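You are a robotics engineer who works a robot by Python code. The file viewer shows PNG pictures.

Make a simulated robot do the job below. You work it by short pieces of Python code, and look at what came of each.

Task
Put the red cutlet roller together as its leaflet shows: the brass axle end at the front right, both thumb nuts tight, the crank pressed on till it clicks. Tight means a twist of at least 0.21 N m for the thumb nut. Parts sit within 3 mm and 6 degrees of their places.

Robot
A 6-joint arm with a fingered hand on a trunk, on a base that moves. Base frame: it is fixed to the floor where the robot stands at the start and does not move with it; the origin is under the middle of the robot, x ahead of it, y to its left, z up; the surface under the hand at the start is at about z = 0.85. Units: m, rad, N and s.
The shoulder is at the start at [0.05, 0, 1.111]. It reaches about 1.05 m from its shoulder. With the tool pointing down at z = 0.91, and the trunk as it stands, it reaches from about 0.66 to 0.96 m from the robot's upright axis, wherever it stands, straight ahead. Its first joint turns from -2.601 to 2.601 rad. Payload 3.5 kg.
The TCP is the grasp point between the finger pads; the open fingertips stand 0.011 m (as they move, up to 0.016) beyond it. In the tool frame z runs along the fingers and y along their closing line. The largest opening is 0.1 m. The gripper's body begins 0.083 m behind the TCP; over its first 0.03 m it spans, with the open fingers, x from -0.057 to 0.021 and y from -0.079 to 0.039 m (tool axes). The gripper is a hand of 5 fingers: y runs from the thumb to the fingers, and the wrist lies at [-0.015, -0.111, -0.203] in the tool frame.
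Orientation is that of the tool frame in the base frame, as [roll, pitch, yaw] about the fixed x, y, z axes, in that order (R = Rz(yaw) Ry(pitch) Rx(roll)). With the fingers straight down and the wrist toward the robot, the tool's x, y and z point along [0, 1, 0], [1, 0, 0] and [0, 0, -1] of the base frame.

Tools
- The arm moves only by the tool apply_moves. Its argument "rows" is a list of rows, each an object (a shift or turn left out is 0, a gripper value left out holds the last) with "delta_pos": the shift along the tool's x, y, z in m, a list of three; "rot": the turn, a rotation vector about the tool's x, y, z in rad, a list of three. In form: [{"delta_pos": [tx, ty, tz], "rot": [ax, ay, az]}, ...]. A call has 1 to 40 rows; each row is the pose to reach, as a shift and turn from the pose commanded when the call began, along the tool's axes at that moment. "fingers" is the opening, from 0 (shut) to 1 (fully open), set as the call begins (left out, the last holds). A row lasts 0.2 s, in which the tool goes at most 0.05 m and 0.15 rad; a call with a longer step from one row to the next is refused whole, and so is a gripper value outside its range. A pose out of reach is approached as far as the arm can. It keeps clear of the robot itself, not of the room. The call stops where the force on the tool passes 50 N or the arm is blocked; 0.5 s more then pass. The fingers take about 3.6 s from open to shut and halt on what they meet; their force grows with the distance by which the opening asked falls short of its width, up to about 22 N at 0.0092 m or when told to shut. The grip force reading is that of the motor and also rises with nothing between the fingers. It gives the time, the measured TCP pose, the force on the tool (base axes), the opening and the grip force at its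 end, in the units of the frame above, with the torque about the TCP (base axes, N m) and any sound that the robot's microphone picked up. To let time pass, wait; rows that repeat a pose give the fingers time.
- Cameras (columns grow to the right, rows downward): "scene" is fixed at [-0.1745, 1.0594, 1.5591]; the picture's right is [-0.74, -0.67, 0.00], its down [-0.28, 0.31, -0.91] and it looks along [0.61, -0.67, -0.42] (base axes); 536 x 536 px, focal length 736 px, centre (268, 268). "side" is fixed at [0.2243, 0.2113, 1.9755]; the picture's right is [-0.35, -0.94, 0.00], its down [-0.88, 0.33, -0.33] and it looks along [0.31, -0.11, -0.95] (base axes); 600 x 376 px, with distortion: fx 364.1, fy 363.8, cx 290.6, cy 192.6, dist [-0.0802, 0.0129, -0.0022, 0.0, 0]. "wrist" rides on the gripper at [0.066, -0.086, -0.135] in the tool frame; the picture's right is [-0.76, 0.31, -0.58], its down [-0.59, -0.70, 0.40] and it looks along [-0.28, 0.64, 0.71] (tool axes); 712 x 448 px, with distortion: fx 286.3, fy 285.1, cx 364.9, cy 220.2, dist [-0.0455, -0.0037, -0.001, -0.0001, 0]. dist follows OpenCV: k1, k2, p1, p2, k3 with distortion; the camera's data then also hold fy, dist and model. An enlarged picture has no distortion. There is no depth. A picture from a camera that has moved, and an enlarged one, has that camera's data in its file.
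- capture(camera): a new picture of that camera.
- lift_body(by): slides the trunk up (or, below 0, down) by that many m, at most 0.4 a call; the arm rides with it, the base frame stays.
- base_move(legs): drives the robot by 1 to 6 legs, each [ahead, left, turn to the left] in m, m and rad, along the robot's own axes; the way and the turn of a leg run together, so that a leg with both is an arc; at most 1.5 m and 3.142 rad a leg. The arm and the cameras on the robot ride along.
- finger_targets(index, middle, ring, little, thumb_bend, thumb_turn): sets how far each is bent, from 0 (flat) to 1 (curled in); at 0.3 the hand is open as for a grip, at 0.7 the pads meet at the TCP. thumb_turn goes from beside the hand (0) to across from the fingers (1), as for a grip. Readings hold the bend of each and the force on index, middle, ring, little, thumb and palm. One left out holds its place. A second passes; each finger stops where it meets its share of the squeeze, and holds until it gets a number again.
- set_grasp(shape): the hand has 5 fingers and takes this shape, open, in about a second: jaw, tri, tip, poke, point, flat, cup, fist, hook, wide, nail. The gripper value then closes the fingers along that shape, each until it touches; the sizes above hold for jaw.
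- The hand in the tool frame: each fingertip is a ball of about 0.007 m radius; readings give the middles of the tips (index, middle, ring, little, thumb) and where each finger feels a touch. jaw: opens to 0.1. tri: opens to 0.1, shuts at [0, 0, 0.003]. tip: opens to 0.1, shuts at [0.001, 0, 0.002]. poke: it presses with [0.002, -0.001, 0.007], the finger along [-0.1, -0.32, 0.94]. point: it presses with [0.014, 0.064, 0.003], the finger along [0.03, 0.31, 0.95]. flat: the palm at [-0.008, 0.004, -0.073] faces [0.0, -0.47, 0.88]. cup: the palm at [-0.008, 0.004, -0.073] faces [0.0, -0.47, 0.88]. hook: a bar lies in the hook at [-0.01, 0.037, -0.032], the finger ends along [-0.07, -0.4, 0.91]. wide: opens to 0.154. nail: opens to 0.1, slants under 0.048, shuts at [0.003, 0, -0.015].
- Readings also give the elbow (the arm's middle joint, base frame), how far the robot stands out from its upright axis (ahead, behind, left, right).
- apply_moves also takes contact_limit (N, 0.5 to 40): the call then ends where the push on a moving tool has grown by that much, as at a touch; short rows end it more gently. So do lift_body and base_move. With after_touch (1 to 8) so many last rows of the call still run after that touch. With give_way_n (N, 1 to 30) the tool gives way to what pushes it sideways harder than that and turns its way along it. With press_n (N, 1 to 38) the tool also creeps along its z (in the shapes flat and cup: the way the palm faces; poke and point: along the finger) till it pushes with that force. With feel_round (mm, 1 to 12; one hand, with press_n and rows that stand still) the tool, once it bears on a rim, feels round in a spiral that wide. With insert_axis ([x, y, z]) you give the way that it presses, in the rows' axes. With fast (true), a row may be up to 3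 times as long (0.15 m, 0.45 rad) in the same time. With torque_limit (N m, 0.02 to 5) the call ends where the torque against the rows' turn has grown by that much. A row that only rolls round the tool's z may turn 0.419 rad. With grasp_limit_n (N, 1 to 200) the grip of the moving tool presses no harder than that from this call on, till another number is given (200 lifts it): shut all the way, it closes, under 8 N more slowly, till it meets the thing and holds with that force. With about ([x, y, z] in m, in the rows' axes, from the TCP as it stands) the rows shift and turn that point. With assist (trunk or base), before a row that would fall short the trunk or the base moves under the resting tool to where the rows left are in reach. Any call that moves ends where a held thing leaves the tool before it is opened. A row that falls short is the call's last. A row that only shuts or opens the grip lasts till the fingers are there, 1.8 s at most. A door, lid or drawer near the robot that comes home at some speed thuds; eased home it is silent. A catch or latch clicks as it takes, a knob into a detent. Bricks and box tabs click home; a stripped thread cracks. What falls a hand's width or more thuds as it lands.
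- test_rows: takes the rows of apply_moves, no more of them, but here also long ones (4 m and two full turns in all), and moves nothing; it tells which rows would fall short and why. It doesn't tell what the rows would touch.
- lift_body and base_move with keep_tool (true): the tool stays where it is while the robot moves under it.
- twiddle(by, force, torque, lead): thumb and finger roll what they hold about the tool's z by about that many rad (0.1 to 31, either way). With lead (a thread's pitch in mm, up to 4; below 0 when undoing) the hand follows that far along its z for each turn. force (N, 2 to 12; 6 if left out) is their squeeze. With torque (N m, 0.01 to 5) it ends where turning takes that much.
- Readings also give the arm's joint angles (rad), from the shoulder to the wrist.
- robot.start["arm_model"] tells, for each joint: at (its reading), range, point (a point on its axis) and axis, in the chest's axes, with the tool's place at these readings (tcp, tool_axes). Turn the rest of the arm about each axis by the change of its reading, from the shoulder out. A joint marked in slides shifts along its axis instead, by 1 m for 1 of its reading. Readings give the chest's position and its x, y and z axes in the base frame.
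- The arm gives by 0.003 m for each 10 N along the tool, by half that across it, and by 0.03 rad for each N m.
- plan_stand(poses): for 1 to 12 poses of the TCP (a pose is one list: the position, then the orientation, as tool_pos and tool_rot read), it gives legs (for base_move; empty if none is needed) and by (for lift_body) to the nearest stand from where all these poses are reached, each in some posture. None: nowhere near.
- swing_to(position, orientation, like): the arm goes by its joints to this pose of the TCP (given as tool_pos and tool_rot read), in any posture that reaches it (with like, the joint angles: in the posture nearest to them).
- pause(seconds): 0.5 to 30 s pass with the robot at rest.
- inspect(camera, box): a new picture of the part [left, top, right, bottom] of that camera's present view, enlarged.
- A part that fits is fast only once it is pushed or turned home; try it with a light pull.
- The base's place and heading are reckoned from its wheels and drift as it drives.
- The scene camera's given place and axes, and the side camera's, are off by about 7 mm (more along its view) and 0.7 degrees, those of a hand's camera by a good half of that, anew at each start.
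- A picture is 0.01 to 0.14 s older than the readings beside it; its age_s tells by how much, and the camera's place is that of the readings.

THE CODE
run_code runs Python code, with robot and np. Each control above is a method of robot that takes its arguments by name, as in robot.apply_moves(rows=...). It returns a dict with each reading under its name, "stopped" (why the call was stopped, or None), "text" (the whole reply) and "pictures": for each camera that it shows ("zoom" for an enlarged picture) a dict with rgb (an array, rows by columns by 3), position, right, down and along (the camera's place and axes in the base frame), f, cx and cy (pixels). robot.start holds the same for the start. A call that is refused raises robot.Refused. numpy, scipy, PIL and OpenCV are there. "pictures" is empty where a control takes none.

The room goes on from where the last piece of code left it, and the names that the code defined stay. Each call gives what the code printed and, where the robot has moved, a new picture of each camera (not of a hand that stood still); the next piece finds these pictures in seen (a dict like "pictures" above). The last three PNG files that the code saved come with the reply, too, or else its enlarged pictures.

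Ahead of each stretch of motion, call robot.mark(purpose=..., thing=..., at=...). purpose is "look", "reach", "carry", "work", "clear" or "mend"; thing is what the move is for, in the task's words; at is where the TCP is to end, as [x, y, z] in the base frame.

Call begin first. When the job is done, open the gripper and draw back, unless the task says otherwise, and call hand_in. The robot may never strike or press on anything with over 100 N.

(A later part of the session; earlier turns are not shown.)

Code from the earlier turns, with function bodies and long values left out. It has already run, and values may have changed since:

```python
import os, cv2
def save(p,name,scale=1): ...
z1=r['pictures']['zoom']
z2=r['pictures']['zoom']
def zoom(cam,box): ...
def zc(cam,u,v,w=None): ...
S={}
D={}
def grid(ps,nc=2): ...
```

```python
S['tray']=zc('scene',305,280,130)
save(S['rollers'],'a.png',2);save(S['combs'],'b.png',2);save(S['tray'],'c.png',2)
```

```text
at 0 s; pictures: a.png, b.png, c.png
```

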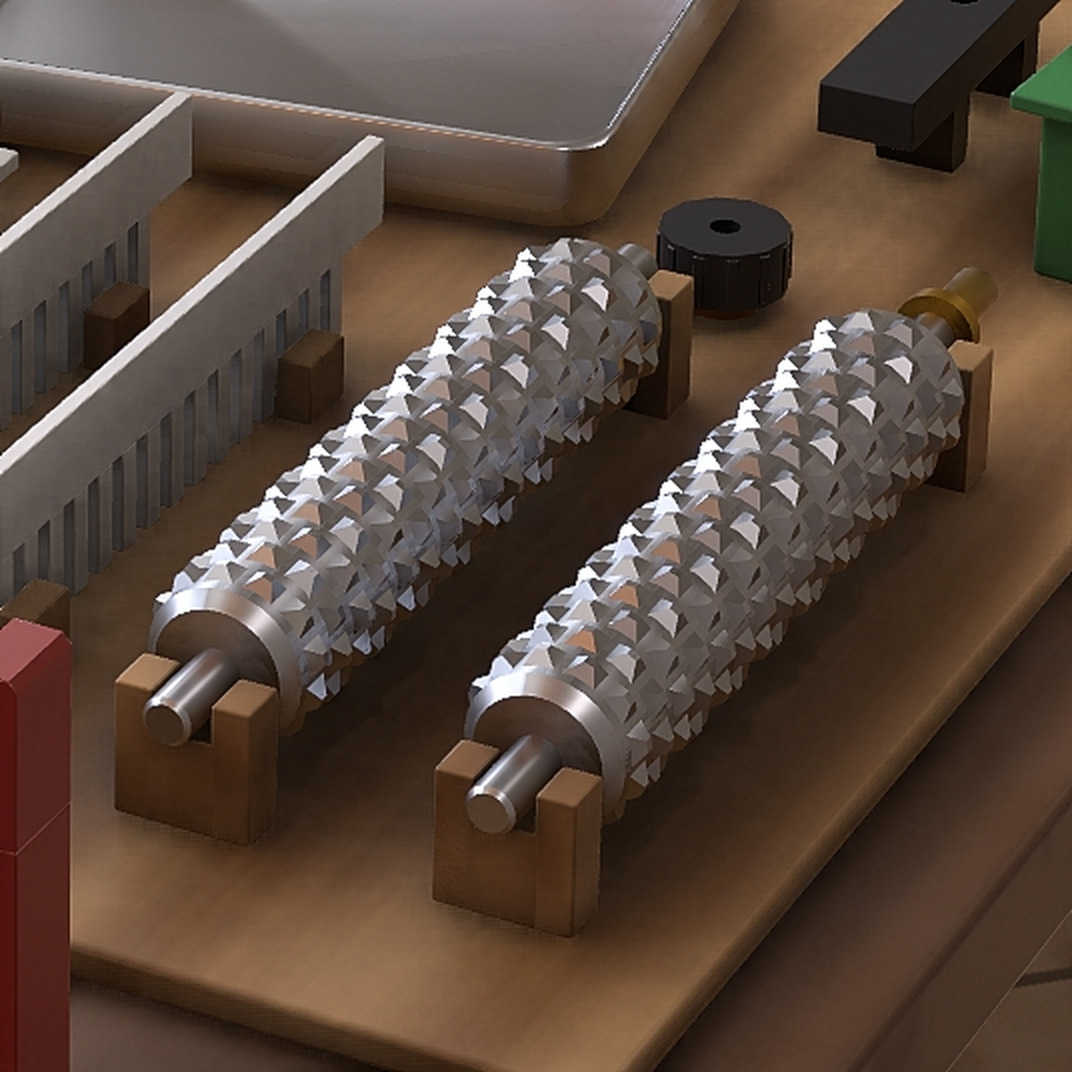

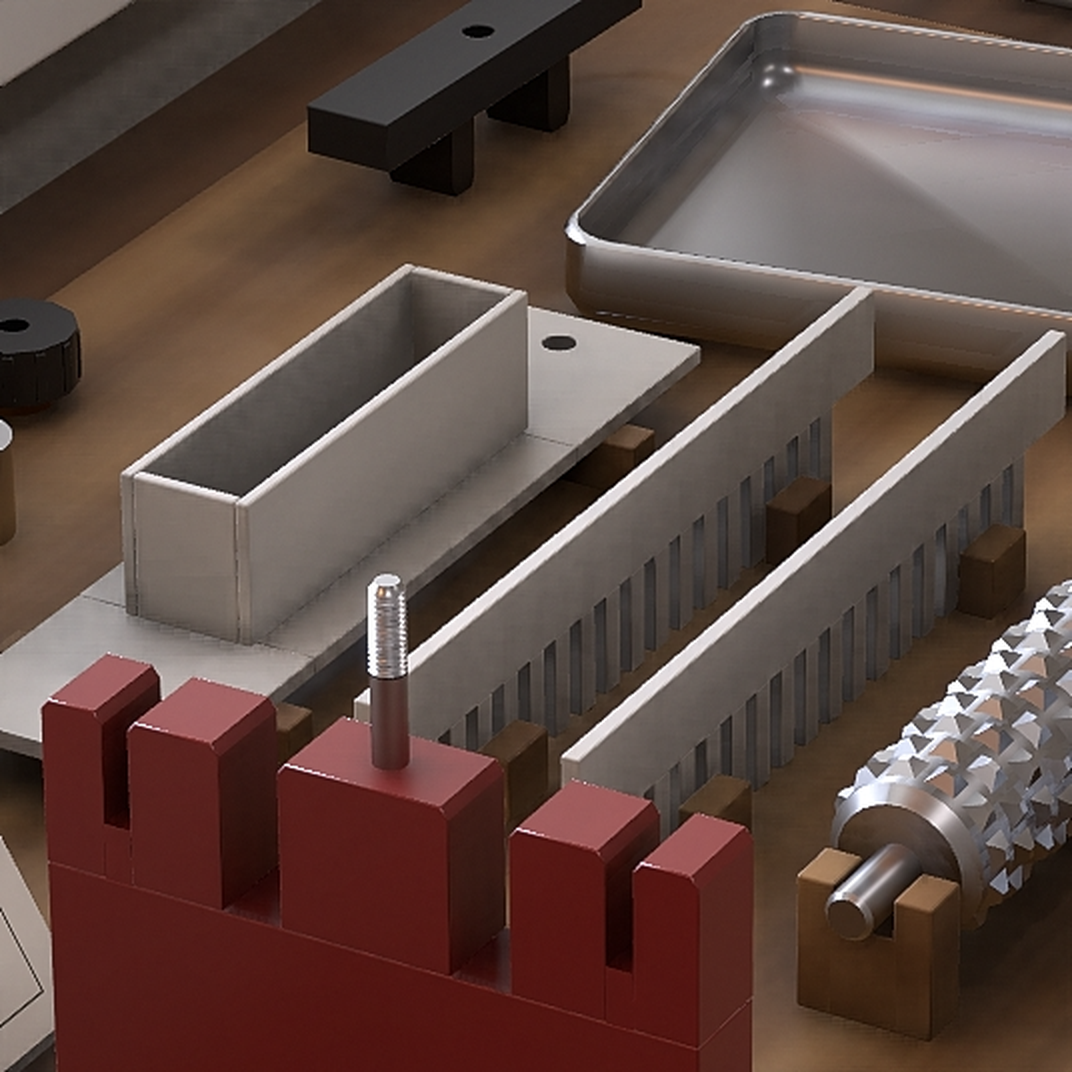

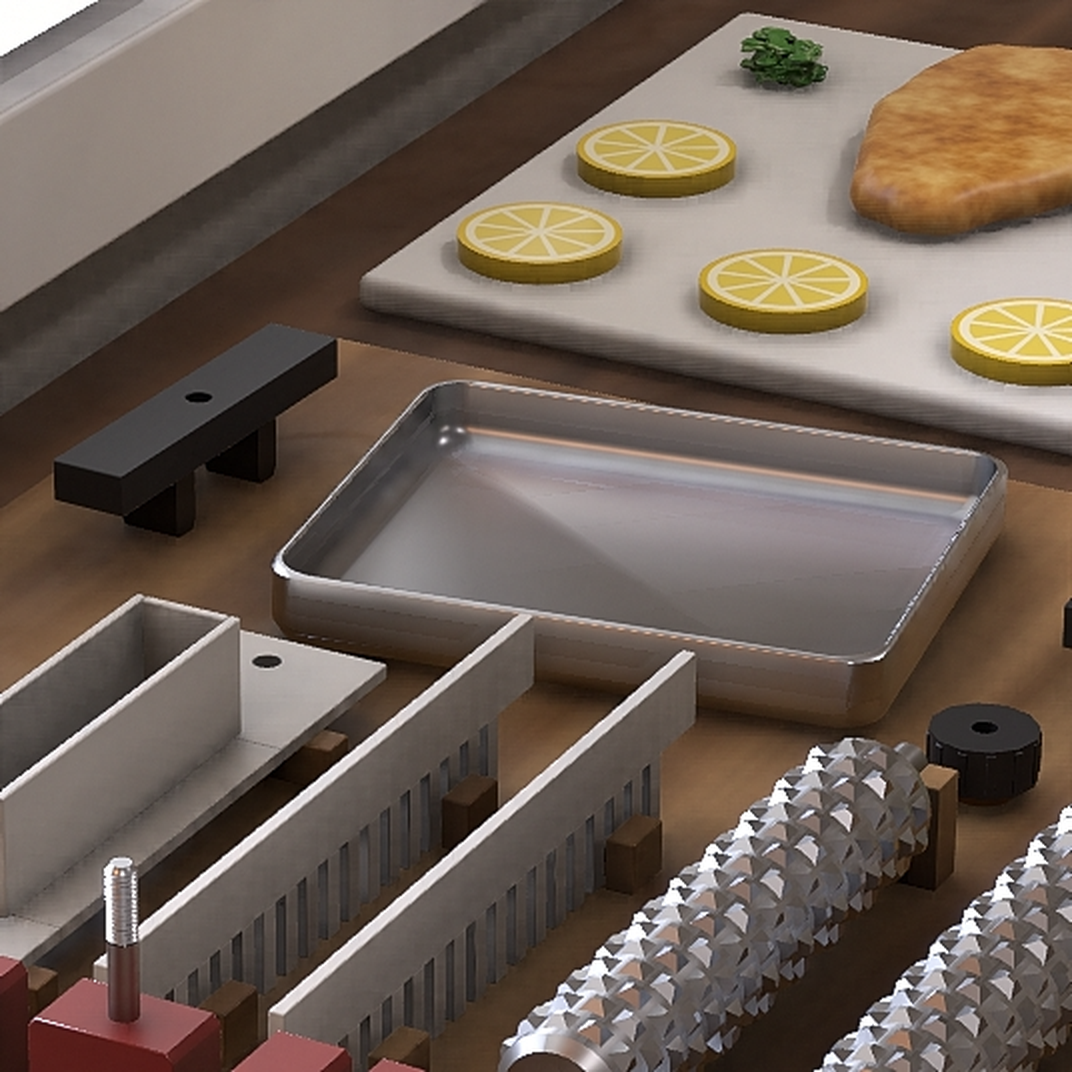

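```python
save(D['green'],'a.png',2);save(S['green'],'b.png',2);save(D['crank'],'c.png',2)
```

```text
at 0 s; pictures: a.png, b.png, c.png
```

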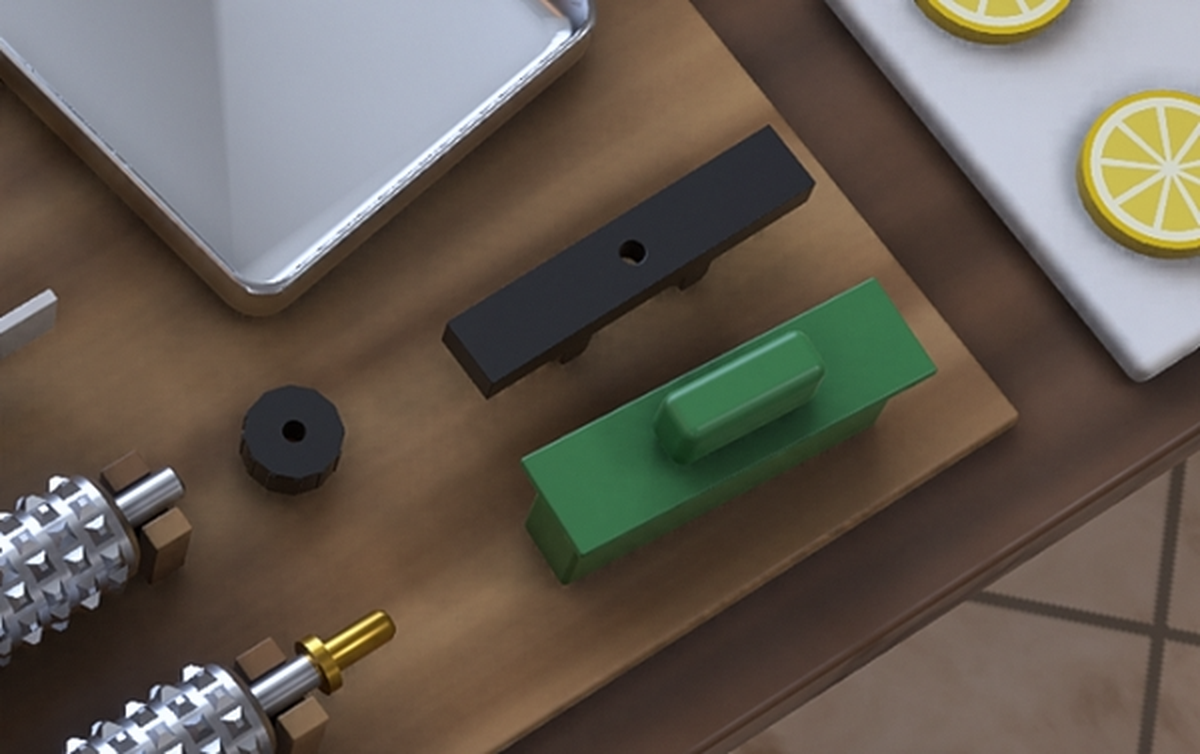

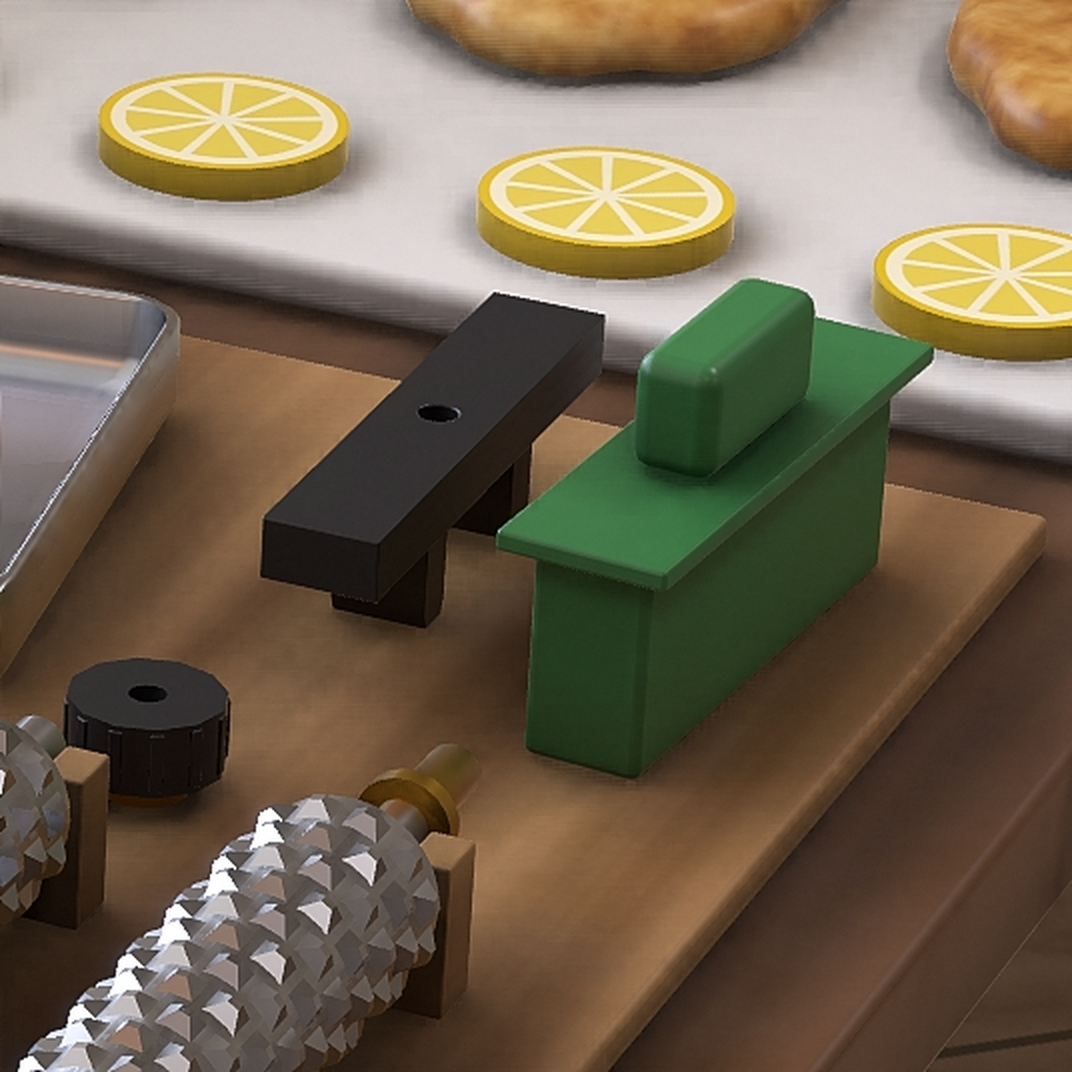

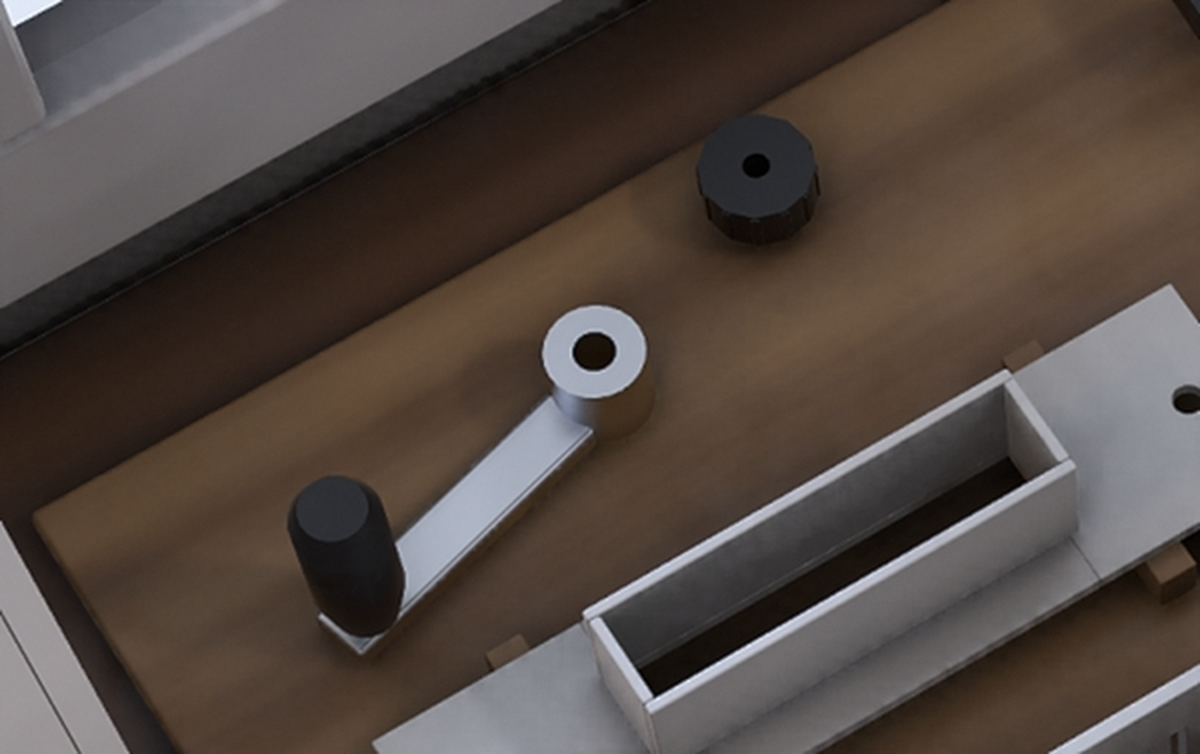

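```python
S['hand']=zc('scene',475,70,120); D['hand']=zc('side',510,62,120)
W0={}
W0['a']=zoom('wrist',[0,10,240,161]); W0['b']=zoom('wrist',[0,170,260,334])
save(S['hand'],'a.png',2);save(D['hand'],'b.png',2); save(grid([W0['a'],W0['b']],1),'c.png',1.5)
print({k:v for k,v in W0['a'].items() if k!='rgb'},W0['a']['rgb'].shape,W0['b']['rgb'].shape)
print({k:v for k,v in robot.start['pictures']['wrist'].items() if k!='rgb'})
```

```text
{'position': array([ 0.5218, -0.3922,  1.356 ]), 'right': array([ 0.3069, -0.7567,  0.5773]), 'down': array([-0.7024, -0.5893, -0.3992]), 'along': array([ 0.6423, -0.283 , -0.7124]), 'f': 634.0, 'cx': 991.5, 'cy': 576.4, 'age_s': 0.034} (449, 712, 3) (449, 712, 3)
{'position': array([ 0.5218, -0.3922,  1.356 ]), 'right': array([ 0.3069, -0.7567,  0.5773]), 'down': array([-0.7024, -0.5893, -0.3992]), 'along': array([ 0.6423, -0.283 , -0.7124]), 'f': 286.3, 'cx': 364.9, 'cy': 220.2, 'fy': 285.1, 'dist': array([-0.0455, -0.0037, -0.001 , -0.0001,  0.    ]), 'model': 'radial', 'age_s': 0.034}
at 0 s; pictures: a.png, b.png, c.png
```

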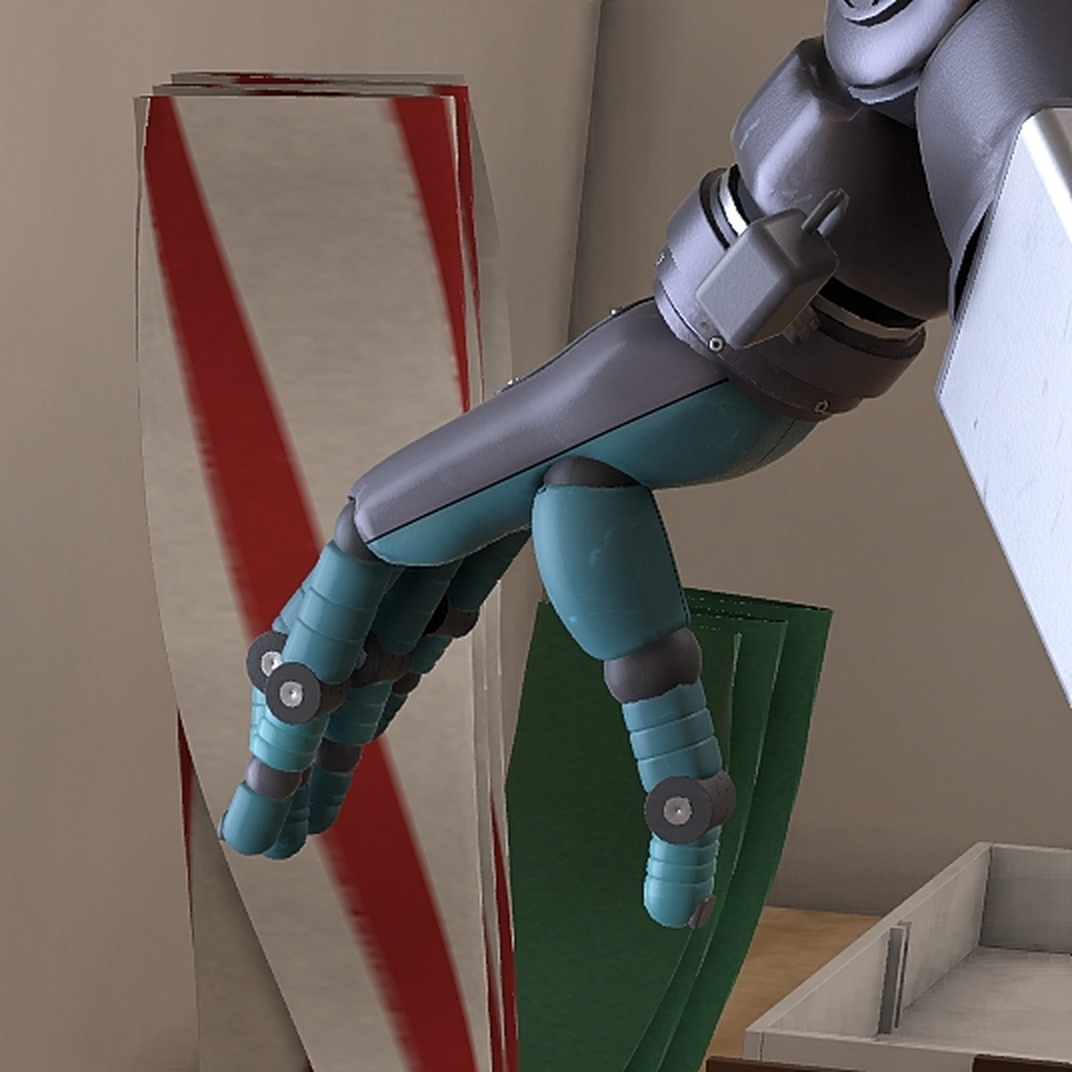

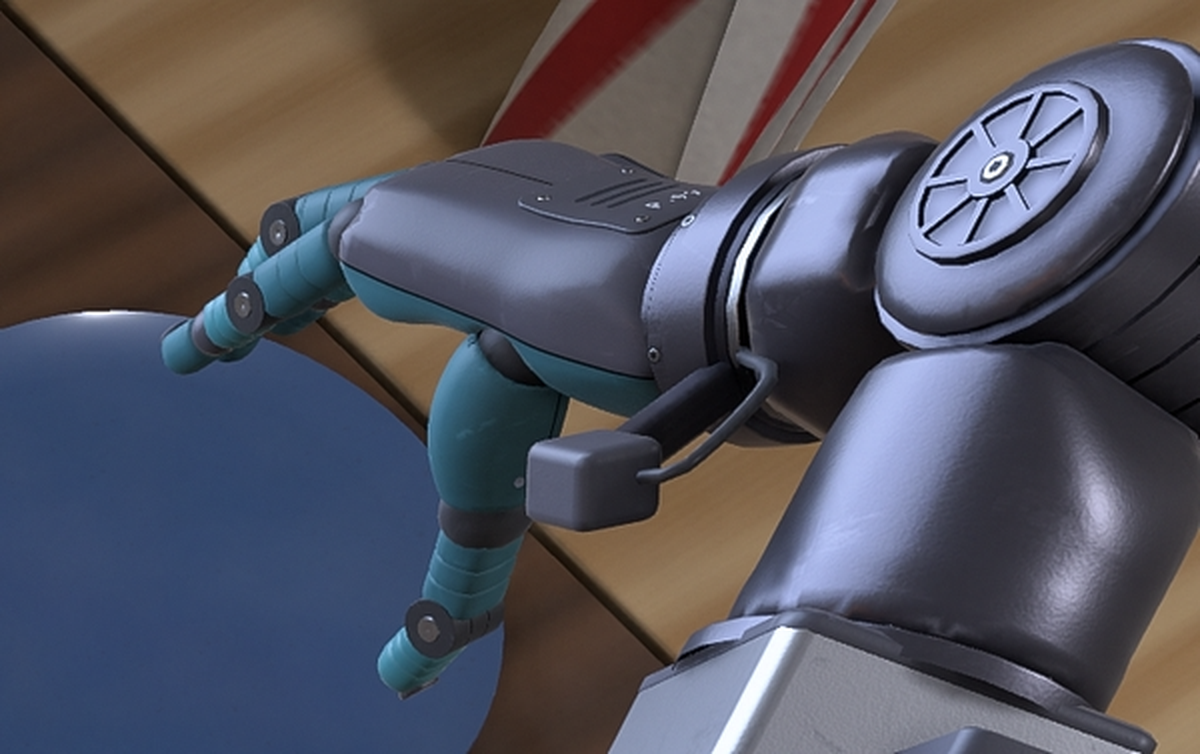

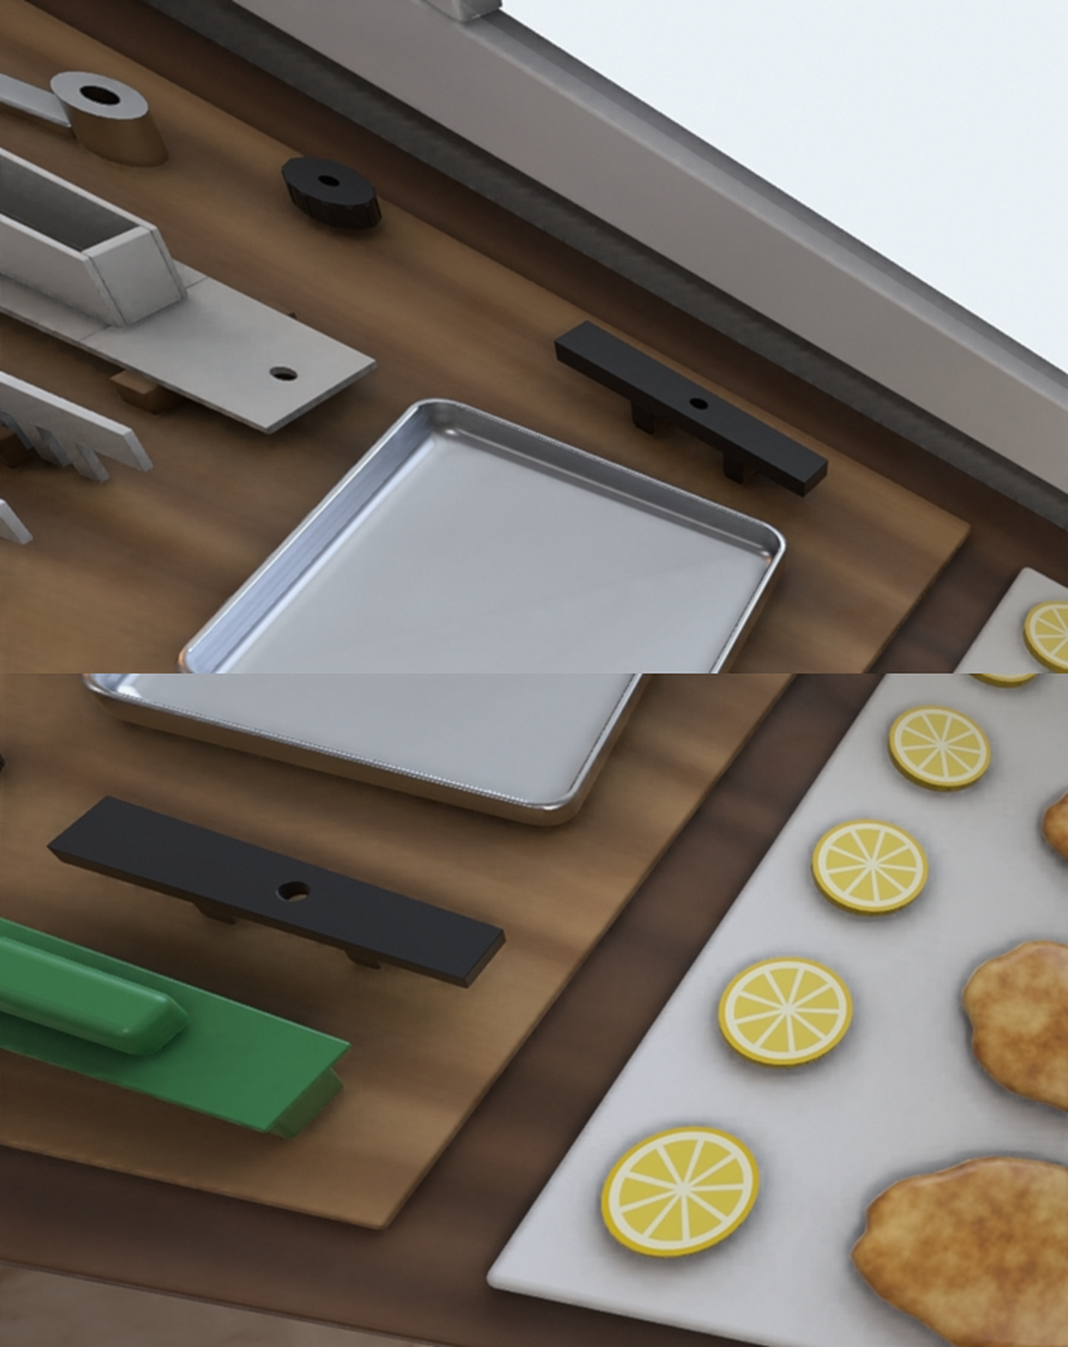

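```python
from scipy.spatial.transform import Rotation as Rot
from scipy.optimize import least_squares
np.set_printoptions(precision=4,suppress=True,linewidth=160)
def RM(rpy): return Rot.from_euler('xyz',rpy).as_matrix()
def RV(v): return Rot.from_rotvec(v).as_matrix()
def camR(p):
    M=np.array([p['right'],p['down'],p['along']],float).T
    U,_,Vt=np.linalg.svd(M); return U@Vt
CAL={'scene':np.zeros(6),'side':np.zeros(6),'wrist':np.zeros(6)}
def tag(d,c):
    for p in d.values(): p['cam']=c
tag(S,'scene');tag(D,'side');tag(W0,'wrist')
def zoom(cam,box):
    p=robot.inspect(camera=cam,box=[int(b) for b in box])['pictures']['zoom']; p['cam']=cam; return p
def campose(p,cal=None):
    c=(cal or CAL)[p['cam']]
    if '_R' not in p: p['_R']=camR(p)
    R=p['_R']; return np.array(p['position'])+R@c[:3], R@RV(c[3:])
def proj(p,X,cal=None):
    o,R=campose(p,cal); q=(np.asarray(X,float)-o)@R
    x=q[...,0]/q[...,2]; y=q[...,1]/q[...,2]
    if 'dist' in p:
        k1,k2,p1,p2,k3=p['dist']; r2=x*x+y*y; g=1+k1*r2+k2*r2*r2
        x,y=x*g+2*p1*x*y+p2*(r2+2*x*x), y*g+p1*(r2+2*y*y)+2*p2*x*y
    return np.stack([p['f']*x+p['cx'],p.get('fy',p['f'])*y+p['cy']],-1)
def ray(p,uv,cal=None):
    o,R=campose(p,cal)
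    if 'dist' in p:
        K=np.array([[p['f'],0,p['cx']],[0,p['fy'],p['cy']],[0,0,1]])
        x,y=cv2.undistortPoints(np.array([[uv]],float),K,np.array(p['dist'],float))[0,0]
    else: x=(uv[0]-p['cx'])/p['f']; y=(uv[1]-p['cy'])/p['f']
    d=R@np.array([x,y,1]); return o,d/np.linalg.norm(d)
def tri(obs,cal=None):
    A=np.zeros((3,3));b=np.zeros(3);rs=[]
    for p,uv in obs:
        o,d=ray(p,uv,cal);M=np.eye(3)-np.outer(d,d);A+=M;b+=M@o;rs.append((M,o))
    X=np.linalg.solve(A,b); return X,max(np.linalg.norm(M@(X-o)) for M,o in rs)
def onz(p,uv,z):
    o,d=ray(p,uv); return o+d*(z-o[2])/d[2]
def s(n,u,v,k=2): return (S[n],np.array([u,v])/k)
def d(n,u,v,k=2): return (D[n],np.array([u,v])/k)
def wa(u,v): return (W0['a'],np.array([u,v])/1.5)
def wb(u,v): return (W0['b'],np.array([u,v-673.5])/1.5)
OBS=dict(
studL=[s('frameL',491,136),d('frameL',461,312)],
studR=[s('frameR',533,94),d('frameR',548,243)],
Lbo=[s('frameL',128,255),d('frameL',374,141)],Lbi=[s('frameL',205,194),d('frameL',441,99)],
Lfo=[s('frameL',830,493),d('frameL',589,567)],Lfi=[s('frameL',902,423),d('frameL',658,526)],
Rbi=[s('frameR',194,212),d('frameR',427,95)],Rbo=[s('frameR',256,166),d('frameR',492,54)],
Rfi=[s('frameR',838,390),d('frameR',665,503)],Rfo=[s('frameR',890,337),d('frameR',731,462)],
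chR=[s('combs',558,343),d('combs',764,120),wa(284,374)],
chfr=[s('combs',699,346),d('combs',847,168),wa(268,428)],
bxfr=[s('combs',527,293),d('combs',679,168)],bxfl=[s('combs',245,505),d('combs',364,350)],
bxbl=[s('combs',122,472),d('combs',314,279)],bxbr=[s('combs',408,265),d('combs',630,98)],
cbR=[s('combs',866,289),d('combs',913,240)],cfR=[s('combs',1057,333),d('combs',995,354)],cfL=[s('combs',570,759),d('combs',402,709)],
capF=[s('tray',198,397),d('tray',411,144),wa(699,404)],
capFbl=[s('tray',55,461),d('tray',259,192),wa(586,321)],capFbr=[s('tray',271,323),d('tray',530,53),wa(827,459)],
capN=[s('green',439,412),d('green',632,251),wb(294,891)],
capNbr=[s('green',497,292),d('green',770,124),wb(503,930)],capNfr=[s('green',605,313),d('green',815,182),wb(466,980)],
capNfl=[s('green',378,543),d('green',492,385),wb(48,847)],capNbl=[s('green',263,519),d('green',447,325),wb(107,796)],
nutN=[s('green',147,693),d('green',294,431)],
nutF=[s('crank',281,164,1),d('crank',756,165),wa(329,181)],
hub=[s('crank',227,266,1),d('crank',594,351),wa(100,95)],
lem1=[s('tray',540,233),d('tray',1000,88)],lem2=[s('tray',783,281),d('tray',1137,253),wb(940,745)],
lem3=[s('green',224,120),wb(870,864)],lem4=[s('green',606,196),wb(786,1009)],lem5=[s('green',1005,276),d('green',1170,168),wb(682,1190)],
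gfr=[s('green',933,347),d('green',937,371),wb(270,1130)],gfl=[s('green',666,575),d('green',583,553)],gbl=[s('green',498,531),d('green',523,460)],
gbr=[d('green',874,278),wb(348,1043)],
thumb=[s('hand',675,897),d('hand',402,668)],index=[s('hand',250,828),d('hand',186,351)],
tj=[s('hand',677,810),d('hand',428,628)],ij=[s('hand',292,693),d('hand',243,305)],mj=[s('hand',271,662),d('hand',278,231)],
ws1=[s('hand',715,344),d('hand',654,354)],ws2=[s('hand',660,260),d('hand',687,220)])
st=robot.start; R0=RM(st['tool_rot']); P0=np.array(st['tool_pos'])
KNOWN={'thumb':(P0+R0@np.array(st['fingertips'][4]),0.001),'index':(P0+R0@np.array(st['fingertips'][0]),0.001)}
LEVEL=[['studL','studR'],['Lbo','Lbi','Lfo','Lfi','Rbi','Rbo','Rfi','Rfo'],['capF','capFbl','capFbr','capN','capNbr','capNfr','capNfl','capNbl'],['nutN','nutF'],['lem1','lem2','lem3','lem4','lem5'],['cbR','cfR','cfL'],['bxfr','bxfl','bxbl','bxbr'],['gfr','gfl','gbl','gbr']]
def BA():
    names=list(OBS); X0=np.array([tri(OBS[n])[0] for n in names]); ix={n:i for i,n in enumerate(names)}
    cams=['scene','side','wrist']
    def res(x):
        cal={c:x[6*i:6*i+6] for i,c in enumerate(cams)}; X=x[18:].reshape(-1,3); r=[]
        for n in names:
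            for p,uv in OBS[n]: r+=list((proj(p,X[ix[n]],cal)-uv)/0.7)
        for c in cams:
            k=0.55 if c=='wrist' else 1
            r+=list(cal[c]/(k*np.array([.004,.004,.007,.007,.007,.007])))
        for n,(P,sg) in KNOWN.items(): r+=list((X[ix[n]]-P)/sg)
        for g in LEVEL:
            z=np.array([X[ix[n],2] for n in g]); r+=list((z-z.mean())/0.0002)
        return np.array(r)
    sol=least_squares(res,np.r_[np.concatenate([CAL[c] for c in cams]),X0.ravel()],loss='soft_l1',f_scale=2,x_scale=0.001)
    for i,c in enumerate(cams): CAL[c]=sol.x[6*i:6*i+6]
    X=sol.x[18:].reshape(-1,3); cov=np.linalg.inv(sol.jac.T@sol.jac); sd=np.sqrt(np.diag(cov))[18:].reshape(-1,3)
    return {n:X[ix[n]] for n in names},{n:sd[ix[n]] for n in names}
PT,SD=BA(); print(CAL)
for n in PT: print(n,PT[n],SD[n],[round(float(np.linalg.norm(proj(p,PT[n])-uv)),1) for p,uv in OBS[n]])
print(KNOWN)
```

```text
{'scene': array([-0.001 ,  0.0028,  0.01  ,  0.0134, -0.0035,  0.0093]), 'side': array([ 0.0028, -0.0007, -0.0075,  0.0033, -0.0044, -0.0006]), 'wrist': array([ 0.0012, -0.0036, -0.0096,  0.0094, -0.0043,  0.0068])}
studL [0.474  0.5216 1.0307] [0.0023 0.0036 0.0014] [0.5, 0.7]
studR [0.5144 0.3355 1.0306] [0.0019 0.0029 0.0014] [0.2, 0.1]
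Lbo [0.5291 0.5425 0.9985] [0.0022 0.0037 0.0014] [0.2, 0.2]
Lbi [0.5333 0.5253 0.9984] [0.0022 0.0036 0.0014] [0.5, 0.5]
Lfo [0.4147 0.5175 0.9985] [0.0023 0.0035 0.0014] [0.1, 0.1]
Lfi [0.4185 0.5003 0.9987] [0.0023 0.0035 0.0014] [0.7, 0.9]
Rbi [0.5696 0.3567 0.9986] [0.0019 0.003  0.0014] [0.3, 0.4]
Rbo [0.5735 0.3391 0.9985] [0.0018 0.0029 0.0014] [0.5, 0.6]
Rfi [0.4553 0.3315 0.9985] [0.0019 0.0029 0.0014] [0.3, 0.5]
Rfo [0.4593 0.3143 0.9987] [0.0019 0.0028 0.0014] [0.5, 0.3]
chR [0.7693 0.0118 0.8721] [0.0014 0.002  0.0016] [0.2, 0.4, 0.2]
chfr [ 0.7449 -0.0068  0.8722] [0.0013 0.0019 0.0016] [0.3, 0.6, 0.1]
bxfr [0.7469 0.0468 0.904 ] [0.0014 0.0021 0.0016] [0.7, 1.0]
bxfl [0.7236 0.1557 0.904 ] [0.0016 0.0024 0.0016] [0.3, 0.3]
bxbl [0.7514 0.1622 0.9041] [0.0016 0.0025 0.0016] [0.7, 0.5]
bxbr [0.775  0.053  0.9039] [0.0015 0.0021 0.0016] [0.3, 0.2]
cbR [ 0.7029 -0.0121  0.8973] [0.0013 0.0019 0.0016] [0.2, 0.1]
cfR [ 0.659  -0.0215  0.8973] [0.0013 0.0018 0.0016] [0.1, 0.2]
cfL [0.6147 0.1814 0.8973] [0.0016 0.0024 0.0016] [0.1, 0.1]
capF [ 0.8739 -0.0773  0.8872] [0.0015 0.0018 0.0015] [0.0, 0.3, 0.4]
capFbl [ 0.8744 -0.0205  0.8872] [0.0016 0.002  0.0015] [0.4, 0.5, 0.5]
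capFbr [ 0.894  -0.1299  0.8873] [0.0016 0.0017 0.0015] [0.1, 0.3, 0.3]
capN [ 0.6177 -0.1794  0.8874] [0.001  0.0013 0.0015] [0.6, 0.8, 0.5]
capNbr [ 0.64   -0.2318  0.8873] [0.001  0.0012 0.0015] [0.4, 0.8, 0.3]
capNfr [ 0.6193 -0.2367  0.8872] [0.001  0.0012 0.0015] [0.3, 1.1, 0.9]
capNfl [ 0.5951 -0.1271  0.8872] [0.0011 0.0014 0.0015] [0.1, 0.8, 0.3]
capNbl [ 0.616  -0.1223  0.8872] [0.0011 0.0015 0.0015] [0.3, 0.7, 0.3]
nutN [ 0.6058 -0.0738  0.8744] [0.0012 0.0016 0.0016] [0.2, 0.2]
nutF [0.8618 0.0862 0.8744] [0.0017 0.0023 0.0016] [0.2, 0.5, 0.2]
hub [0.8263 0.1378 0.8785] [0.0017 0.0024 0.0016] [0.2, 0.4, 0.2]
lem1 [ 0.8691 -0.3032  0.8676] [0.0029 0.0019 0.0016] [87.3, 46.1]
lem2 [ 0.831  -0.289   0.8675] [0.0015 0.0014 0.0016] [1.9, 104.8, 1.0]
lem3 [ 0.7527 -0.3059  0.8676] [0.0012 0.0012 0.0016] [0.1, 0.1]
lem4 [ 0.6736 -0.3231  0.8676] [0.001  0.0011 0.0016] [0.0, 0.0]
lem5 [ 0.5945 -0.3406  0.8675] [0.0009 0.001  0.0016] [0.5, 1.2, 0.9]
gfr [ 0.5521 -0.2388  0.8996] [0.001  0.0011 0.0015] [0.3, 1.1, 0.7]
gfl [ 0.5367 -0.1265  0.8997] [0.0011 0.0014 0.0015] [0.3, 0.4]
gbl [ 0.5676 -0.1221  0.8998] [0.0011 0.0014 0.0015] [0.5, 0.6]
gbr [ 0.5827 -0.2335  0.8998] [0.001  0.0012 0.0015] [0.9, 0.6]
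thumb [ 0.5491 -0.4579  1.2161] [0.0008 0.0008 0.0008] [0.2, 0.2]
index [ 0.6628 -0.453   1.2195] [0.0008 0.0008 0.0007] [0.3, 0.4]
tj [ 0.5482 -0.4519  1.2381] [0.0009 0.001  0.0009] [0.1, 0.2]
ij [ 0.6497 -0.4441  1.2558] [0.0009 0.0011 0.0009] [0.2, 0.2]
mj [ 0.6665 -0.4631  1.259 ] [0.001  0.0011 0.0009] [0.0, 0.0]
ws1 [ 0.5488 -0.4461  1.3473] [0.0009 0.001  0.001 ] [0.1, 0.1]
ws2 [ 0.5708 -0.4579  1.3636] [0.0009 0.001  0.001 ] [0.4, 0.4]
{'thumb': (array([ 0.5498, -0.4583,  1.2165]), 0.001), 'index': (array([ 0.6624, -0.4525,  1.2196]), 0.001)}
at 0 s; pictures: none, as the robot has not moved
```

```python
del OBS['lem1']; LEVEL[4]=['lem2','lem3','lem4','lem5']
OBS['lem2']=[s('tray',783,281),d('tray',1000,88),wb(940,745)]; OBS['lem3'].append(d('tray',1137,253))
PT,SD=BA(); print(CAL)
for n in ['studL','studR','capF','capN','nutN','nutF','hub','lem3']: print(n,PT[n],SD[n],[round(float(np.linalg.norm(proj(p,PT[n])-uv)),1) for p,uv in OBS[n]])
def setF():
    global FO,FR,FA
    FO=(PT['studL']+PT['studR'])/2; FO[2]=0
    e=PT['studL']-PT['studR']; FA=np.arctan2(e[1],e[0])-np.pi/2; FR=RV([0,0,FA])
setF(); print(FO,FA,np.degrees(FA))
def toF(X): return (np.asarray(X)-FO)@FR     # x: to the back, y: to the left
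def frF(X): return np.asarray(X,float)@FR.T+FO
for n in PT: print(n,toF(PT[n])*1000)
def onF(ob,ax,val):
    o,dd=ray(*ob); o=toF(o); dd=dd@FR; return o+dd*(val-o[ax])/dd[ax]
yo=toF(PT['Lbo'])[1]
print('left wall outer face')
for uv in [(121,265),(128,255),(178,267),(187,280),(214,292),(222,286),(304,311),(313,325),(377,350),(387,340),(556,398),(565,412),(631,437),(640,427),(725,456),(735,470),(767,482),(775,474),(830,493),(838,505),(195,395),(220,403),(326,497),(388,520),(573,584),(638,609),(741,587),(770,596),(846,684),(192,1030)]:
    print(uv,onF(s('frameL',*uv),1,yo)*1000)
```

```text
{'scene': array([-0.0009,  0.003 ,  0.0088,  0.0134, -0.0038,  0.0096]), 'side': array([ 0.0036, -0.0016, -0.0078,  0.0026, -0.0051, -0.0002]), 'wrist': array([ 0.0013, -0.0042, -0.0108,  0.009 , -0.0025,  0.0055])}
studL [0.4743 0.5219 1.0303] [0.0022 0.0035 0.0014] [0.4, 0.5]
studR [0.5148 0.3355 1.0303] [0.0018 0.0028 0.0013] [0.2, 0.1]
capF [ 0.8744 -0.0772  0.8869] [0.0015 0.0018 0.0015] [0.1, 0.2, 0.2]
capN [ 0.6179 -0.1794  0.8871] [0.001  0.0013 0.0015] [0.5, 0.6, 0.5]
nutN [ 0.606  -0.0737  0.8741] [0.0011 0.0016 0.0016] [0.2, 0.3]
nutF [0.8624 0.0863 0.874 ] [0.0016 0.0023 0.0016] [0.1, 0.1, 0.3]
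hub [0.8268 0.138  0.8782] [0.0016 0.0024 0.0016] [0.0, 0.0, 0.0]
lem3 [ 0.7534 -0.3063  0.8671] [0.0011 0.0012 0.0016] [0.3, 0.4, 0.6]
[0.4946 0.4287 0.    ] 0.21373768551383998 12.246267302837506
studL [  -0.       95.3669 1030.3452]
studR [  -0.      -95.3669 1030.2636]
Lbo [ 58.3317 104.1138 998.0895]
Lbi [ 58.7622  86.3736 998.0354]
Lfo [-58.8946 103.9869 998.1251]
Lfi [-58.8445  86.3494 998.2771]
Rbi [ 58.4633 -86.2786 998.1722]
Rbo [  58.5255 -104.3396  998.1316]
Rfi [-58.7525 -86.6238 998.1219]
Rfo [ -58.4118 -104.2953  998.246 ]
chR [ 180.4317 -465.7229  871.8075]
chfr [ 152.6326 -478.7491  871.8953]
bxfr [ 165.9693 -426.7734  903.5905]
bxfl [ 166.3685 -315.3568  903.587 ]
bxbl [ 194.921  -314.9288  903.7103]
bxbr [ 194.7318 -426.7252  903.5768]
cbR [ 110.4278 -475.0068  896.8888]
cfR [  65.4692 -474.9385  896.9075]
cfL [  65.3142 -267.1853  896.9049]
capF [ 263.8518 -575.0141  886.893 ]
capFbl [ 276.3524 -519.5662  886.8357]
capFbr [ 272.2704 -630.78    886.934 ]
capN [  -8.4618 -620.4575  887.0536]
capNbr [   2.2229 -676.4782  886.9362]
capNfr [ -19.045  -676.8647  886.8824]
capNfl [ -19.4986 -564.5359  886.8539]
capNbl [   2.0281 -564.2449  886.8509]
nutN [   2.2959 -514.6814  874.053 ]
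nutF [ 286.7787 -412.656   874.0207]
hub [ 262.9948 -354.6252  878.1617]
lem2 [ 178.3805 -773.199   866.9894]
lem3 [  97.0753 -773.1987  867.0679]
lem4 [  15.8391 -773.1638  867.0458]
lem5 [ -65.3425 -773.3345  866.98  ]
gfr [ -85.2726 -664.6306  899.2231]
gfl [ -76.4615 -551.532   899.3456]
gbl [ -45.3128 -553.8375  899.4115]
gbr [ -54.252  -665.8917  899.4428]
thumb [-134.7691 -878.0521 1216.004 ]
index [ -22.6705 -897.3064 1219.4446]
tj [-134.3765 -871.9837 1238.072 ]
ij [ -33.5818 -885.8888 1255.7967]
mj [ -21.1435 -907.9092 1259.0359]
ws1 [-132.6204 -866.4986 1347.2912]
ws2 [-113.6185 -882.6156 1363.6525]
left wall outer face
(121, 265) [ 59.7596 104.1138 995.8996]
(128, 255) [ 58.3117 104.1138 998.0067]
(178, 267) [ 49.4352 104.1138 998.8589]
(187, 280) [ 48.0196 104.1138 997.1791]
(214, 292) [ 43.3485 104.1138 996.7083]
(222, 286) [ 41.8195 104.1138 998.181 ]
(304, 311) [ 27.6075 104.1138 998.6728]
(313, 325) [ 26.2196 104.1138 996.8422]
(377, 350) [ 15.3398 104.1138 996.3163]
(387, 340) [ 13.4655 104.1138 998.5495]
(556, 398) [-14.7777 104.1138 998.4755]
(565, 412) [-16.1426 104.1138 996.6809]
(631, 437) [-26.9417 104.1138 996.2778]
(640, 427) [-28.5386 104.1138 998.4115]
(725, 456) [-42.2853 104.1138 998.4035]
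(735, 470) [-43.7986 104.1138 996.6875]
(767, 482) [-48.9145 104.1138 996.5137]
(775, 474) [-50.2799 104.1138 998.2469]
(830, 493) [-59.0106 104.1138 998.2047]
(838, 505) [-60.2056 104.1138 996.7142]
(195, 395) [ 48.4247 104.1138 978.0342]
(220, 403) [ 44.0146 104.1138 978.1639]
(326, 497) [ 26.3801 104.1138 968.4423]
(388, 520) [ 15.6989 104.1138 968.27  ]
(573, 584) [-15.6174 104.1138 968.545 ]
(638, 609) [-26.3791 104.1138 968.2188]
(741, 587) [-43.7608 104.1138 977.9061]
(770, 596) [-48.4508 104.1138 978.0965]
(846, 684) [-60.155  104.1138 968.0207]
(192, 1030) [ 59.819  104.1138 863.024 ]
at 0 s; pictures: none, as the robot has not moved
```

```python
def T(*ob):
    X,e=tri(ob); return np.round(toF(X)*1000,1),round(e*1000,1)
def Z(ob,z): return np.round(onF(ob,2,z)*1000,1)
print('base FL top',T(s('base',570,980),d('base',487,712)),'FR',T(s('base',1005,481),d('base',997,392)))
print('base BL',Z(s('base',45,765),.863),'BR',Z(d('base',808,69),.863))
print('rail front L top inner',T(s('base',640,838),d('base',573,632)),'R',T(s('base',909,539),d('base',886,435)))
print('rail front L top outer',Z(s('base',657,846),.867), 'bottom',Z(s('base',640,855),.863),Z(s('base',657,862),.863))
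print('rail back',Z(d('frameR',456,203),.867),Z(d('frameR',465,217),.867),Z(d('frameL',653,100),.867),Z(d('frameL',662,114),.867))
print('table at base',onF(s('base',570,1013),0,-.08)*1000)
print('board', T(s('green',1045,517),d('green',1018,415),wb(386,1224)))
print('green bottom', T(s('green',636,778),d('green',568,585)),T(s('green',527,750),d('green',526,527)))
print('roller back L end',T(s('rollers',168,722),d('rollers',215,464)),'front L end',T(s('rollers',490,812),d('rollers',335,649)))
for z in [.884]:
  print('roller back',Z(d('rollers',215,464),z),Z(d('rollers',813,99),z),'front',Z(d('rollers',335,649),z),Z(d('rollers',1008,229),z))
  print(' body ends back',Z(d('rollers',251,385),z),Z(d('rollers',308,470),z),Z(d('rollers',728,97),z),Z(d('rollers',779,178),z))
  print(' body ends front',Z(d('rollers',371,568),z),Z(d('rollers',428,654),z),Z(d('rollers',850,269),z),Z(d('rollers',903,350),z))
  print(' collar',Z(d('rollers',927,248),z),Z(d('rollers',940,241),z),Z(d('rollers',953,295),z),Z(d('rollers',965,287),z), 'tip',Z(d('rollers',999,218),z),Z(d('rollers',1014,243),z))
print('comb back',Z(d('combs',322,588),.897),Z(d('combs',913,240),.897),'thick',Z(d('combs',319,585),.897),Z(d('combs',325,593),.897))
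print('chute holes',Z(d('combs',240,423),.8718),Z(d('combs',764,120),.8718),'corners',[Z(d('combs',*uv),.8718) for uv in [(158,376),(751,35),(847,168),(250,516)]])
print('crank handle top',T(s('crank',103,279,1),d('crank',333,509)))
print('hub',Z(d('crank',542,352),.878),Z(d('crank',647,352),.878),Z(d('crank',573,352),.878),Z(d('crank',616,352),.878))
print('arm',T(s('crank',243,351,1),d('crank',591,430)),T(s('crank',186,344,1),d('crank',551,398)))
print('nut',Z(d('crank',698,166),.874),Z(d('crank',815,166),.874),Z(d('crank',742,166),.874),Z(d('crank',770,166),.874))
print('tray corners',T(s('tray',278,566),d('tray',347,394),wa(428,401)),T(s('tray',874,659),d('tray',667,706)),T(s('tray',1000,462),d('tray',942,472),wb(566,806)),T(s('tray',443,383),d('tray',620,171),wa(781,535)))
print('leaflet',[T((seen_ if 0 else z1,a),(z2,b)) if z1.update(cam='scene') is None and z2.update(cam='side') is None else 0 for a,b in [((263,9),(420,26)),((394,281),(512,197)),((102,523),(246,353))]])
```

```text
base FL top (array([-78.7, 112.5, 860.6]), np.float64(0.0)) FR (array([ -79. , -113.3,  862.5]), np.float64(0.3))
base BL [ 78.5 114.2 863. ] BR [  77.7 -114.3  863. ]
rail front L top inner (array([-71.8,  69.5, 868.5]), np.float64(0.1)) R (array([-71.9, -68.6, 869.1]), np.float64(0.3))
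rail front L top outer [-76.1  68.5 867. ] bottom [-71.6  69.3 863. ] [-76.6  69.5 863. ]
rail back [ 76.8 -69.2 867. ] [ 72.1 -69.4 867. ] [ 77.   70.3 867. ] [ 72.2  70.  867. ]
table at base [-80.     114.9177 853.0321]
board (array([ -99.3, -696.2,  854.9]), np.float64(0.5))
green bottom (array([ -72. , -557.9,  856.4]), np.float64(0.4)) (array([ -51.8, -558.1,  856.9]), np.float64(0.3))
roller back L end (array([   6.1, -266.6,  880.1]), np.float64(0.1)) front L end (array([ -59.2, -266.6,  879.9]), np.float64(0.2))
roller back [   5.  -266.2  884. ] [   5.1 -475.9  884. ] front [ -60.4 -266.2  884. ] [ -60.3 -501.   884. ]
 body ends back [  19.8 -287.6  884. ] [ -11.1 -287.9  884. ] [  19.4 -455.   884. ] [ -10.3 -453.2  884. ]
 body ends front [ -45.8 -287.6  884. ] [ -76.  -287.8  884. ] [ -45.3 -454.7  884. ] [ -74.4 -453.5  884. ]
 collar [ -52.2 -477.5  884. ] [ -52.5 -482.   884. ] [ -68.4 -475.5  884. ] [ -68.3 -479.9  884. ] tip [ -56.  -500.8  884. ] [ -64.8 -500.   884. ]
comb back [ 110.3 -266.8  897. ] [ 110.4 -475.   897. ] thick [ 111.6 -266.5  897. ] [ 108.5 -266.7  897. ]
chute holes [ 180.2 -275.7  871.8] [ 180.3 -466.   871.8] corners [array([ 207.4, -262.5,  871.8]), array([ 207.8, -478.8,  871.8]), array([ 152.1, -478.7,  871.8]), array([ 152.1, -262.9,  871.8])]
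crank handle top (array([ 242.7, -279.4,  912.9]), np.float64(0.2))
hub [ 269.4 -344.4  878. ] [ 256.2 -364.9  878. ] [ 265.5 -350.4  878. ] [ 260.1 -358.8  878. ]
arm (array([ 253.7, -346.3,  862.4]), np.float64(0.0)) (array([ 266.4, -342.5,  862.6]), np.float64(0.4))
nut [ 294. -401.  874.] [ 279.  -424.3  874. ] [ 288.4 -409.8  874. ] [ 284.8 -415.3  874. ]
tray corners (array([ 197.6, -504.7,  878. ]), np.float64(1.5)) (array([  40. , -530.6,  877.5]), np.float64(0.3)) (array([  62.4, -662.1,  875.6]), np.float64(1.5)) (array([ 219.6, -635.1,  877.4]), np.float64(0.6))
leaflet [(array([ 288.5, -211.2, 1112.8]), np.float64(1.3)), (array([ 142.7, -207.9,  843.3]), np.float64(0.9)), (array([137. , 211.2, 854.3]), np.float64(0.6))]
at 0 s; pictures: none, as the robot has not moved
```

```python
def ortho(p,z,xr,yr,res=0.2,step=10):
    xs=np.arange(xr[1],xr[0],-res); ys=np.arange(yr[1],yr[0],-res)
    Y,X=np.meshgrid(ys,xs); P=frF(np.stack([X,Y,np.full_like(X,z)],-1)/1000)
    uv=(proj(p,P)-0.5).astype(np.float32)
    im=cv2.remap(p['rgb'],uv[...,0],uv[...,1],cv2.INTER_CUBIC); ov=im.copy()
    for x in range(int(np.ceil(xr[0]/step))*step,int(xr[1]),step):
        r=int(round((xr[1]-x)/res)); cv2.line(ov,(0,r),(im.shape[1],r),(0,255,0),1)
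    for y in range(int(np.ceil(yr[0]/step))*step,int(yr[1]),step):
        c=int(round((yr[1]-y)/res)); cv2.line(ov,(c,0),(c,im.shape[0]),(0,255,0),1)
    im=cv2.addWeighted(im,.75,ov,.25,0)
    for x in range(int(np.ceil(xr[0]/step))*step,int(xr[1]),step): cv2.putText(im,str(x),(0,int((xr[1]-x)/res)+4),0,.4,(255,255,0),1)
    for y in range(int(np.ceil(yr[0]/step))*step,int(yr[1]),step): cv2.putText(im,str(y),(int((yr[1]-y)/res)-15,10),0,.35,(255,255,0),1)
    return im
save(ortho(D['tray'],877,(20,290),(-680,-480),0.25),'a.png')
save(ortho(S['tray'],877,(20,290),(-680,-480),0.25),'b.png')
D['robot']=zoom('side',[200,180,512,376]); save(D['robot'],'c.png',2)
```

```text
at 0 s; pictures: a.png, b.png, c.png
```

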